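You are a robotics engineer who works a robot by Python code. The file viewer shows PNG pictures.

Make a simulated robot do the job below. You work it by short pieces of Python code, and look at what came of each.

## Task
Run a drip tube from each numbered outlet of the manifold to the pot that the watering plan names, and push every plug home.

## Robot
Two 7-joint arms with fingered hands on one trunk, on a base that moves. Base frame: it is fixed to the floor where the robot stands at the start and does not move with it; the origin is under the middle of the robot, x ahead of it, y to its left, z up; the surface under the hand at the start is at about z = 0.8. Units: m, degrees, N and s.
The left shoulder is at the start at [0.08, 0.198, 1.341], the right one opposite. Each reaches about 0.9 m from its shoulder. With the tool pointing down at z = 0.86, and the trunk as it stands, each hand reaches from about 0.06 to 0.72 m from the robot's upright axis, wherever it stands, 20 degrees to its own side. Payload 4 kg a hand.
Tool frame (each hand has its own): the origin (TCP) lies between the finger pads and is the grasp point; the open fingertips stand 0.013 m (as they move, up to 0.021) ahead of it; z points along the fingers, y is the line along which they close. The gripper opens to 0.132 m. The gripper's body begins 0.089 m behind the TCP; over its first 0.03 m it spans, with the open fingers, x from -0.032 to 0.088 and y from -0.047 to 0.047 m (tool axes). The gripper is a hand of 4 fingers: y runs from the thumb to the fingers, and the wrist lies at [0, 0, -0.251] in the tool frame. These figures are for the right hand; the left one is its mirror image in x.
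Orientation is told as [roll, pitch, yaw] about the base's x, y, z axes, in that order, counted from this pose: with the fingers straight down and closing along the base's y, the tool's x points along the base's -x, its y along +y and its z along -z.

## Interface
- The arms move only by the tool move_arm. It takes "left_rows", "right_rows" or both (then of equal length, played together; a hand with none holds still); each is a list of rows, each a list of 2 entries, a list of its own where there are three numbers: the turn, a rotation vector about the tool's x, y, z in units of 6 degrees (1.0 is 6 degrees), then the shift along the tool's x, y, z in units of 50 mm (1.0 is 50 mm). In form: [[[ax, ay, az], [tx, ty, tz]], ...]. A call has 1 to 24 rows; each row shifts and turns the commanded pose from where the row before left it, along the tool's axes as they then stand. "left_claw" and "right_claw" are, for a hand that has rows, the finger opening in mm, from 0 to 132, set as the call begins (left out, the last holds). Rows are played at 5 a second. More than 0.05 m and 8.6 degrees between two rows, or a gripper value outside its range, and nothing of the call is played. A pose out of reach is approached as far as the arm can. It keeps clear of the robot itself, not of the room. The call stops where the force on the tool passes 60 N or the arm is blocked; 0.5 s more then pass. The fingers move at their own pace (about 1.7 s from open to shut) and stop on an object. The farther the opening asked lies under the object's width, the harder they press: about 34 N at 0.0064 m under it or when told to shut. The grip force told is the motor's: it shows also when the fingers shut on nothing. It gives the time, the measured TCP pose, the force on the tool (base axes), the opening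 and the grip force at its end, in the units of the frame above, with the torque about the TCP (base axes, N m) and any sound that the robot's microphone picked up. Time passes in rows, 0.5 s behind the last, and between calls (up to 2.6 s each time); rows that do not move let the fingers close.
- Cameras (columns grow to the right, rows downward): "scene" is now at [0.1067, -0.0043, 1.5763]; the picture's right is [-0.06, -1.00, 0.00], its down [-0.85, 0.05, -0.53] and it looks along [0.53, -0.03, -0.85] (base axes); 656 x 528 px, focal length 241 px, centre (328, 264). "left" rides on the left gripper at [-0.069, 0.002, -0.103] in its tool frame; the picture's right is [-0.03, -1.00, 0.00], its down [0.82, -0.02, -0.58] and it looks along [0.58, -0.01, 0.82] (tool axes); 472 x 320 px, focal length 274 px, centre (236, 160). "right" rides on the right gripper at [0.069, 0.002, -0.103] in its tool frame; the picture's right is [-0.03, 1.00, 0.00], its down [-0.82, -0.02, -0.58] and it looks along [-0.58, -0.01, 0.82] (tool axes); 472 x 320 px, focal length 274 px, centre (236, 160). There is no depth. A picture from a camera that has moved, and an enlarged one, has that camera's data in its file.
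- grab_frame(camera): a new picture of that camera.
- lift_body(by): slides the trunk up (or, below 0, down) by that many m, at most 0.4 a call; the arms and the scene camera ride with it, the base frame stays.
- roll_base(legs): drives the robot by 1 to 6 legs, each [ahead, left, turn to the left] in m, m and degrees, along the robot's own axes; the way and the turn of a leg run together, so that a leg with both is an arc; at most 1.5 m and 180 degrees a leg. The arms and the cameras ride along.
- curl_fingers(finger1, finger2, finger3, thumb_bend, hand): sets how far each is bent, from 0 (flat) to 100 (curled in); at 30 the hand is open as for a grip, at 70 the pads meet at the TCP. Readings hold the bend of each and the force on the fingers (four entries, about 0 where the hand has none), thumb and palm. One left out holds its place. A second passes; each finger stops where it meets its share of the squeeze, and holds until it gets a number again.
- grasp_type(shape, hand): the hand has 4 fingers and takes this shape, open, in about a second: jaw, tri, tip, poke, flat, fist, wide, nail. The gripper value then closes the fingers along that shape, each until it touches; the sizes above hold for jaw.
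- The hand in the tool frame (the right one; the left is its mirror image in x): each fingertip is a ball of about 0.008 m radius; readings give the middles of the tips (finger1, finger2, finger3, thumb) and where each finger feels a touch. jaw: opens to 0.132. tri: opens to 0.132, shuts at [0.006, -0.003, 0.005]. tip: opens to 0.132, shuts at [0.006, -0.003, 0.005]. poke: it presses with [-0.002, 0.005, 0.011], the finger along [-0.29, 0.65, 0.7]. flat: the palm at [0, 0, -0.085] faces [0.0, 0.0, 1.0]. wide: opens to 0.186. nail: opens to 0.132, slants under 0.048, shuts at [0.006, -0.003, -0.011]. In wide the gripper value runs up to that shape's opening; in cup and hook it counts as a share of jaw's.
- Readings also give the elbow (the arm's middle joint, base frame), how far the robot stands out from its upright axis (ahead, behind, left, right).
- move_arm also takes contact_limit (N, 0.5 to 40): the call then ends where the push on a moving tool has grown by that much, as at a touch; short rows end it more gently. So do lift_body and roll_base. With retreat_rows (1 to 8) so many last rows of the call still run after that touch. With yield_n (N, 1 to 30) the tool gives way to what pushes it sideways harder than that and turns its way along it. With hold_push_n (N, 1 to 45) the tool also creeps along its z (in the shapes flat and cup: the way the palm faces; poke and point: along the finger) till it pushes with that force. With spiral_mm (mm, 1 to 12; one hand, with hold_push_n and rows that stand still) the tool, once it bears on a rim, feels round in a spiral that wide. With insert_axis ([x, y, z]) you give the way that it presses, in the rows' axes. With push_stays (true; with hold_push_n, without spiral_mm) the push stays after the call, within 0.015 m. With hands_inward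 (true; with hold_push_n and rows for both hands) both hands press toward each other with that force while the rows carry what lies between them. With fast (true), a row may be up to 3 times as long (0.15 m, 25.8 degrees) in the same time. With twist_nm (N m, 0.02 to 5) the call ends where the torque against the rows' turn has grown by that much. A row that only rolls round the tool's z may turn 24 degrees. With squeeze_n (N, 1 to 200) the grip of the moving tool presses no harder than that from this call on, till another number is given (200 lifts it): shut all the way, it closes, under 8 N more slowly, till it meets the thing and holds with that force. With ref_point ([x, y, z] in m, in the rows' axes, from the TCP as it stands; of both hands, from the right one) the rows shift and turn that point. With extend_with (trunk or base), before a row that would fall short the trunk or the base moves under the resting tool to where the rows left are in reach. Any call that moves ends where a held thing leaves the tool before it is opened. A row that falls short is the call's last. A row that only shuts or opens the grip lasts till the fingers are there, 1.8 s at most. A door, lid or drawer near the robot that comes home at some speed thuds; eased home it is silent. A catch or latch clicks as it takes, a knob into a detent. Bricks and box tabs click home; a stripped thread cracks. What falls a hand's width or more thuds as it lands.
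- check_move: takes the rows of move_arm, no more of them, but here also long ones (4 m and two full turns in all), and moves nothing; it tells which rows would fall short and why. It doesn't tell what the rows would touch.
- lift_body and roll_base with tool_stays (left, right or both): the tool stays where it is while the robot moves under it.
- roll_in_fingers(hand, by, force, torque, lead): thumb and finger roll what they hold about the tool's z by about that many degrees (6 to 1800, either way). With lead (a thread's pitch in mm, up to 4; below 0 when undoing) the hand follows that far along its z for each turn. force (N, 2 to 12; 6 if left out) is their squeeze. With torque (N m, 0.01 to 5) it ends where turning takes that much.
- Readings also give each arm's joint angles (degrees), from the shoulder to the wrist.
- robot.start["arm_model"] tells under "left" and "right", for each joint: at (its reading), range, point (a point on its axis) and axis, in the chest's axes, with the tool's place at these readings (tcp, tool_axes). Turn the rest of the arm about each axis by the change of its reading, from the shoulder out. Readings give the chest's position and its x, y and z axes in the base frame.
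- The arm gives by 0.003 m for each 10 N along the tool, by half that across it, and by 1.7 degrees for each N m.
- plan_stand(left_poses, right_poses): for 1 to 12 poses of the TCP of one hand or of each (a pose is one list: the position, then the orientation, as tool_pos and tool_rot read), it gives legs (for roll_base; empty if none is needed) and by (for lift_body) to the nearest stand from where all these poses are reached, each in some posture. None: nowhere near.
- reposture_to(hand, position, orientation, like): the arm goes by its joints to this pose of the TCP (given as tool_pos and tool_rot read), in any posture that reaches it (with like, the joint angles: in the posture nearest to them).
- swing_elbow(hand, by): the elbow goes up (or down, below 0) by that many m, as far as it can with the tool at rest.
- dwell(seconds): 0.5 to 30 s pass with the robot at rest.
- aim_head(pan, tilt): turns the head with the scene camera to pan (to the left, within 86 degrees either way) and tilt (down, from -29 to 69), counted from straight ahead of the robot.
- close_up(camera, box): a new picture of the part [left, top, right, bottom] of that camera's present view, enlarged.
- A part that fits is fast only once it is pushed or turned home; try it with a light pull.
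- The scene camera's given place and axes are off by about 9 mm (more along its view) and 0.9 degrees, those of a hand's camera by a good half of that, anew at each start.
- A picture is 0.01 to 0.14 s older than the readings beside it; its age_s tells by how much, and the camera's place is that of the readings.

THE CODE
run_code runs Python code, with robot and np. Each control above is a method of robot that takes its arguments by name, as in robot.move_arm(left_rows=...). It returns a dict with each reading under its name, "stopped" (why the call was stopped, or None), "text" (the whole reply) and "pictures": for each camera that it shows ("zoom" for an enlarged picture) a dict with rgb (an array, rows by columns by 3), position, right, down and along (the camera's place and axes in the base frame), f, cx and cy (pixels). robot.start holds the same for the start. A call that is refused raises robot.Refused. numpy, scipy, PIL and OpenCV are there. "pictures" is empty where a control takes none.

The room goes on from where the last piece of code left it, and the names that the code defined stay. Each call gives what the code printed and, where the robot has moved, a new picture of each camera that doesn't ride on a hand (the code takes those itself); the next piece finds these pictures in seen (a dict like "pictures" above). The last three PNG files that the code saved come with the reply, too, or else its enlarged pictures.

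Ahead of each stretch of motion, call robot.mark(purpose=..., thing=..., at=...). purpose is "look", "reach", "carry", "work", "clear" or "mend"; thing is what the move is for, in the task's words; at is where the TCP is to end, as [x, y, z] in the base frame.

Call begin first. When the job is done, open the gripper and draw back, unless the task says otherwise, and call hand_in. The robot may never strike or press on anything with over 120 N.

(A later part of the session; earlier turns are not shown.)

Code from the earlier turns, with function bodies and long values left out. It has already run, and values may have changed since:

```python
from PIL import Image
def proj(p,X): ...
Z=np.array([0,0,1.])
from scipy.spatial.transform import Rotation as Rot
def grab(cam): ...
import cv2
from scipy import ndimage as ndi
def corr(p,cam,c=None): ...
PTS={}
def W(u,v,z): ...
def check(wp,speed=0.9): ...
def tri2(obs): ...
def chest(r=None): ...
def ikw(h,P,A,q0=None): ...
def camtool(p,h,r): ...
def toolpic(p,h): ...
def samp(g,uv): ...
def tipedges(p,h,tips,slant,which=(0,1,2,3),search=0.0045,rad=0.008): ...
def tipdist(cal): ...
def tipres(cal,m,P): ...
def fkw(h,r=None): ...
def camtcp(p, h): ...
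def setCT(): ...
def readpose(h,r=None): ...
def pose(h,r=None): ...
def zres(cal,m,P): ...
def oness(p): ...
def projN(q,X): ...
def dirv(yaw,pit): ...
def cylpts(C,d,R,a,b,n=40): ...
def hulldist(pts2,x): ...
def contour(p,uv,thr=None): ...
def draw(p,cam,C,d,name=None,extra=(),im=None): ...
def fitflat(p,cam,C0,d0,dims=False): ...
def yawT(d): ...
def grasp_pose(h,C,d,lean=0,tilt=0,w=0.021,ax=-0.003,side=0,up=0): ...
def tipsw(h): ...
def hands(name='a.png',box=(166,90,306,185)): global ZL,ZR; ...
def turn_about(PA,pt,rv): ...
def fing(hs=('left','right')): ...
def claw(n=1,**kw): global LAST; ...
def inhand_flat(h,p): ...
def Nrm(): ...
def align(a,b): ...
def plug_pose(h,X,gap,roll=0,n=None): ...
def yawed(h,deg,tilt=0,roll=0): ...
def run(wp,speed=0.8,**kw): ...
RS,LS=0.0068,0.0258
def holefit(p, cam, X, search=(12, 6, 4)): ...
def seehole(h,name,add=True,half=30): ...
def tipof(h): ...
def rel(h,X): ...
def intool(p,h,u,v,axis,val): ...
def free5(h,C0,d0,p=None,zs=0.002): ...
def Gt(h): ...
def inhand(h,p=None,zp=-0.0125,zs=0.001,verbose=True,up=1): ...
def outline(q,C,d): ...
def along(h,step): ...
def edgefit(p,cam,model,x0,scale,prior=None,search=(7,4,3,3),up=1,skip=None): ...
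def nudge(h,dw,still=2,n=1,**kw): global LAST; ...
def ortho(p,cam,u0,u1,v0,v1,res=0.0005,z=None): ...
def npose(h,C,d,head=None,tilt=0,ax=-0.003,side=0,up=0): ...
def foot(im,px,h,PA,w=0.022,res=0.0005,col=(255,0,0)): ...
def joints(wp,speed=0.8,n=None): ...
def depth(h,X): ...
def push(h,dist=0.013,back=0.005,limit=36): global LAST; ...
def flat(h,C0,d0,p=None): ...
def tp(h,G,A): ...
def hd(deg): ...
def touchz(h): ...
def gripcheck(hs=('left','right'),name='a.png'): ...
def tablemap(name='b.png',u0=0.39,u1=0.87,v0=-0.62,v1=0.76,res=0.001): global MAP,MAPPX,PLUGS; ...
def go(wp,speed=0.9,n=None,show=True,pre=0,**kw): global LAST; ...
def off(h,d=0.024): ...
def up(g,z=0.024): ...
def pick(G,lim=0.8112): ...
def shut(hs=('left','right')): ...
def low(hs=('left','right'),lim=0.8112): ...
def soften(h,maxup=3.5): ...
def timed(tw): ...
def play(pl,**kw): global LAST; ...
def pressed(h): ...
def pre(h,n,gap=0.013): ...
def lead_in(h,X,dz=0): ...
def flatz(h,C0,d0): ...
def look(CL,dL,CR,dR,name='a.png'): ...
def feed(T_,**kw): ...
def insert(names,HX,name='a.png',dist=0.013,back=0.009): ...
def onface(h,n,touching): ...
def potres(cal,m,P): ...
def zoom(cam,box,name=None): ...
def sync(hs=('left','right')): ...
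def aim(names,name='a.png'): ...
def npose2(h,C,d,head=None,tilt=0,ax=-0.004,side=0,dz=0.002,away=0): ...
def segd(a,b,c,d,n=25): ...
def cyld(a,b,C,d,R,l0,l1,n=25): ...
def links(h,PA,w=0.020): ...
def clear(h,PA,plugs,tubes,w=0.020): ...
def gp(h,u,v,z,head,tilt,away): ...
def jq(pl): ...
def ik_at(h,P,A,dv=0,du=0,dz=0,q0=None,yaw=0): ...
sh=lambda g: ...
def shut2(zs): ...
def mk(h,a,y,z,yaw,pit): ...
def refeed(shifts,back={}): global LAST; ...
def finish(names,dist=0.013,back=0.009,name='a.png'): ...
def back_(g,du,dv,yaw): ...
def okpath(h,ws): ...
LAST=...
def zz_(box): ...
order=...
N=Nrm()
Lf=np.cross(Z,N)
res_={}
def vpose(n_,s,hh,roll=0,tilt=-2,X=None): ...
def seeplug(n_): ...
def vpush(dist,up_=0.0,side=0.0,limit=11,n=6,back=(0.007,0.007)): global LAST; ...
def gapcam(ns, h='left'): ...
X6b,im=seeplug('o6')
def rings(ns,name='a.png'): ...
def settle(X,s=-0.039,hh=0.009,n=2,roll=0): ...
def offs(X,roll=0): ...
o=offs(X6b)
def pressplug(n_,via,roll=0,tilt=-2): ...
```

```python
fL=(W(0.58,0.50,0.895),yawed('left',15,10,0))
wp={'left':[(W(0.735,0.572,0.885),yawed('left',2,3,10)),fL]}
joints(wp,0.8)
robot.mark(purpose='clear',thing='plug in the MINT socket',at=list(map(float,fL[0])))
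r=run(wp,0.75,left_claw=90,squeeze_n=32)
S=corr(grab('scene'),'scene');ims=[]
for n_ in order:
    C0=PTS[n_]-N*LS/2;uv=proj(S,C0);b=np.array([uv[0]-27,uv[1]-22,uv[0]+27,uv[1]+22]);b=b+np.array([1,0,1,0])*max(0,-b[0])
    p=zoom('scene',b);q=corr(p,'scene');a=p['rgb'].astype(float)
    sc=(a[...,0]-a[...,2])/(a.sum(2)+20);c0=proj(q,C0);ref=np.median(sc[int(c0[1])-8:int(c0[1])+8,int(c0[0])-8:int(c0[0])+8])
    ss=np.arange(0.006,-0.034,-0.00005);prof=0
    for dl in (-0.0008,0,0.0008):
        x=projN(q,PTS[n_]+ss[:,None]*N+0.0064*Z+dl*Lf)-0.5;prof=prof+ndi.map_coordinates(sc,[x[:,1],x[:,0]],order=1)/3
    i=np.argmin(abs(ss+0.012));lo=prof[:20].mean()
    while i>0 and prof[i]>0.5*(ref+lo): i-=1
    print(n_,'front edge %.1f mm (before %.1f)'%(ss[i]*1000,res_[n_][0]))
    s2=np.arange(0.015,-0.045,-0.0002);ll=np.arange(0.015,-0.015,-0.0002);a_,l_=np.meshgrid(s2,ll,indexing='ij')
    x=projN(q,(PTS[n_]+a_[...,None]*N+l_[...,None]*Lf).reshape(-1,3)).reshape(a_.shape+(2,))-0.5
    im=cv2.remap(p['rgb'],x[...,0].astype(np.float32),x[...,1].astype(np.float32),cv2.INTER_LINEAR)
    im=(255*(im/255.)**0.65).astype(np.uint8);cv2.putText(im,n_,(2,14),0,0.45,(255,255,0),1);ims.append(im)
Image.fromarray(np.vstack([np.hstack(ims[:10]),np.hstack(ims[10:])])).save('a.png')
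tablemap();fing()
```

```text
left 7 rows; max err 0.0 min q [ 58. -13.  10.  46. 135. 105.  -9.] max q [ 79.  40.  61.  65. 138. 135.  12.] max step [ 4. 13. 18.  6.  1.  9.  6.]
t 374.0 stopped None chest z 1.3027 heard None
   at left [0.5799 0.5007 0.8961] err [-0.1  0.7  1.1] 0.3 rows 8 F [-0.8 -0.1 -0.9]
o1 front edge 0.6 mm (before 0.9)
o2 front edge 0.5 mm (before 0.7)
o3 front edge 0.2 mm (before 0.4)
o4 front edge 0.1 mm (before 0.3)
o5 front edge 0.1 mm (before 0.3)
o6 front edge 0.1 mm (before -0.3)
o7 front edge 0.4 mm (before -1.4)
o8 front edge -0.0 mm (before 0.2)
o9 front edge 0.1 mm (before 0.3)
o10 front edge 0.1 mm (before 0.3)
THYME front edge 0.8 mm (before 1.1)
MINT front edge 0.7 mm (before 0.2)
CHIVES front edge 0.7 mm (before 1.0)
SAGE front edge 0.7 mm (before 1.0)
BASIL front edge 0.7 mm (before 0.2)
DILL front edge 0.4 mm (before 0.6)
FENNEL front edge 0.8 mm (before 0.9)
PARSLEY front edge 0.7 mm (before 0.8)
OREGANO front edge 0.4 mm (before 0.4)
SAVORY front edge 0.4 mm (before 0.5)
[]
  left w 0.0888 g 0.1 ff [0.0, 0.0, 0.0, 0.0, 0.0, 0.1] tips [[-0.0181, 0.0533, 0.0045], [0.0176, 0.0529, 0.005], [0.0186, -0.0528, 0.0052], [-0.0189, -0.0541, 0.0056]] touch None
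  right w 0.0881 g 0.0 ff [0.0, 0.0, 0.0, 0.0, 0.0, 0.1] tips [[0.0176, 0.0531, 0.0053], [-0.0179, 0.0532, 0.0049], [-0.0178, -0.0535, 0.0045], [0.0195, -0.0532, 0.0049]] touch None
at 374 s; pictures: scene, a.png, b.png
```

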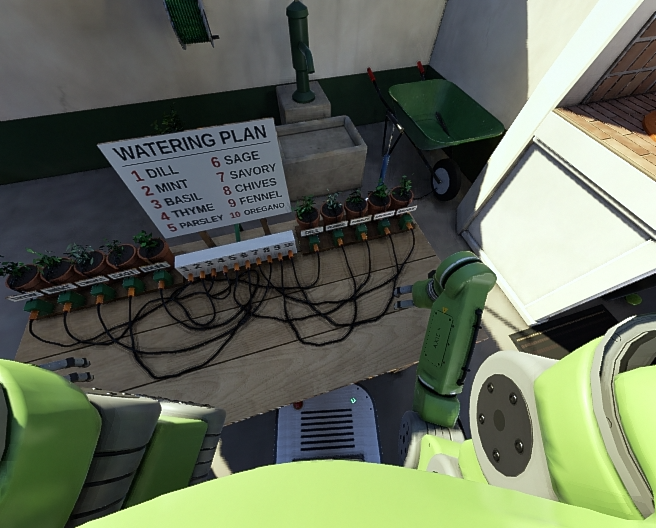

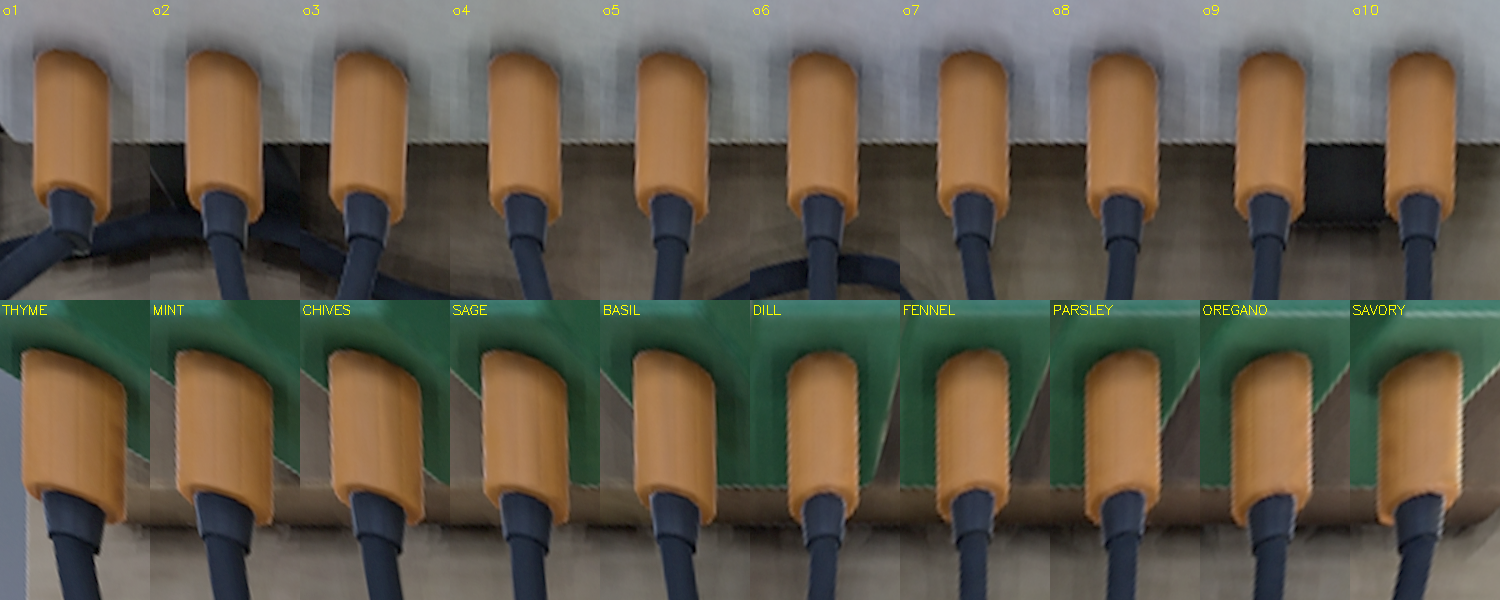

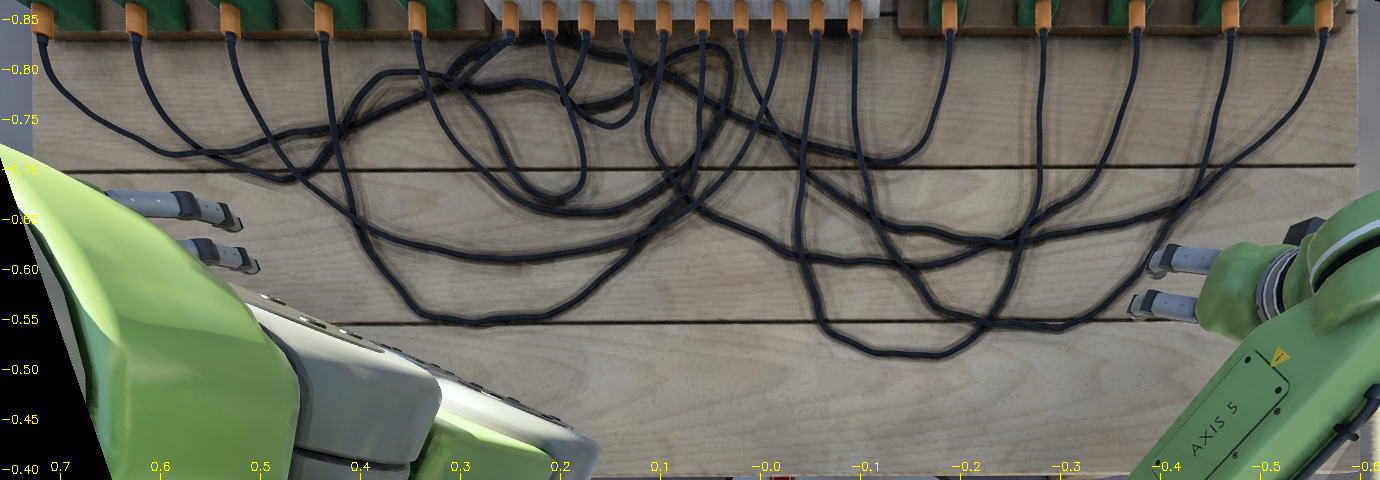

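Request:
hand_in()

```text
Handed in.
```

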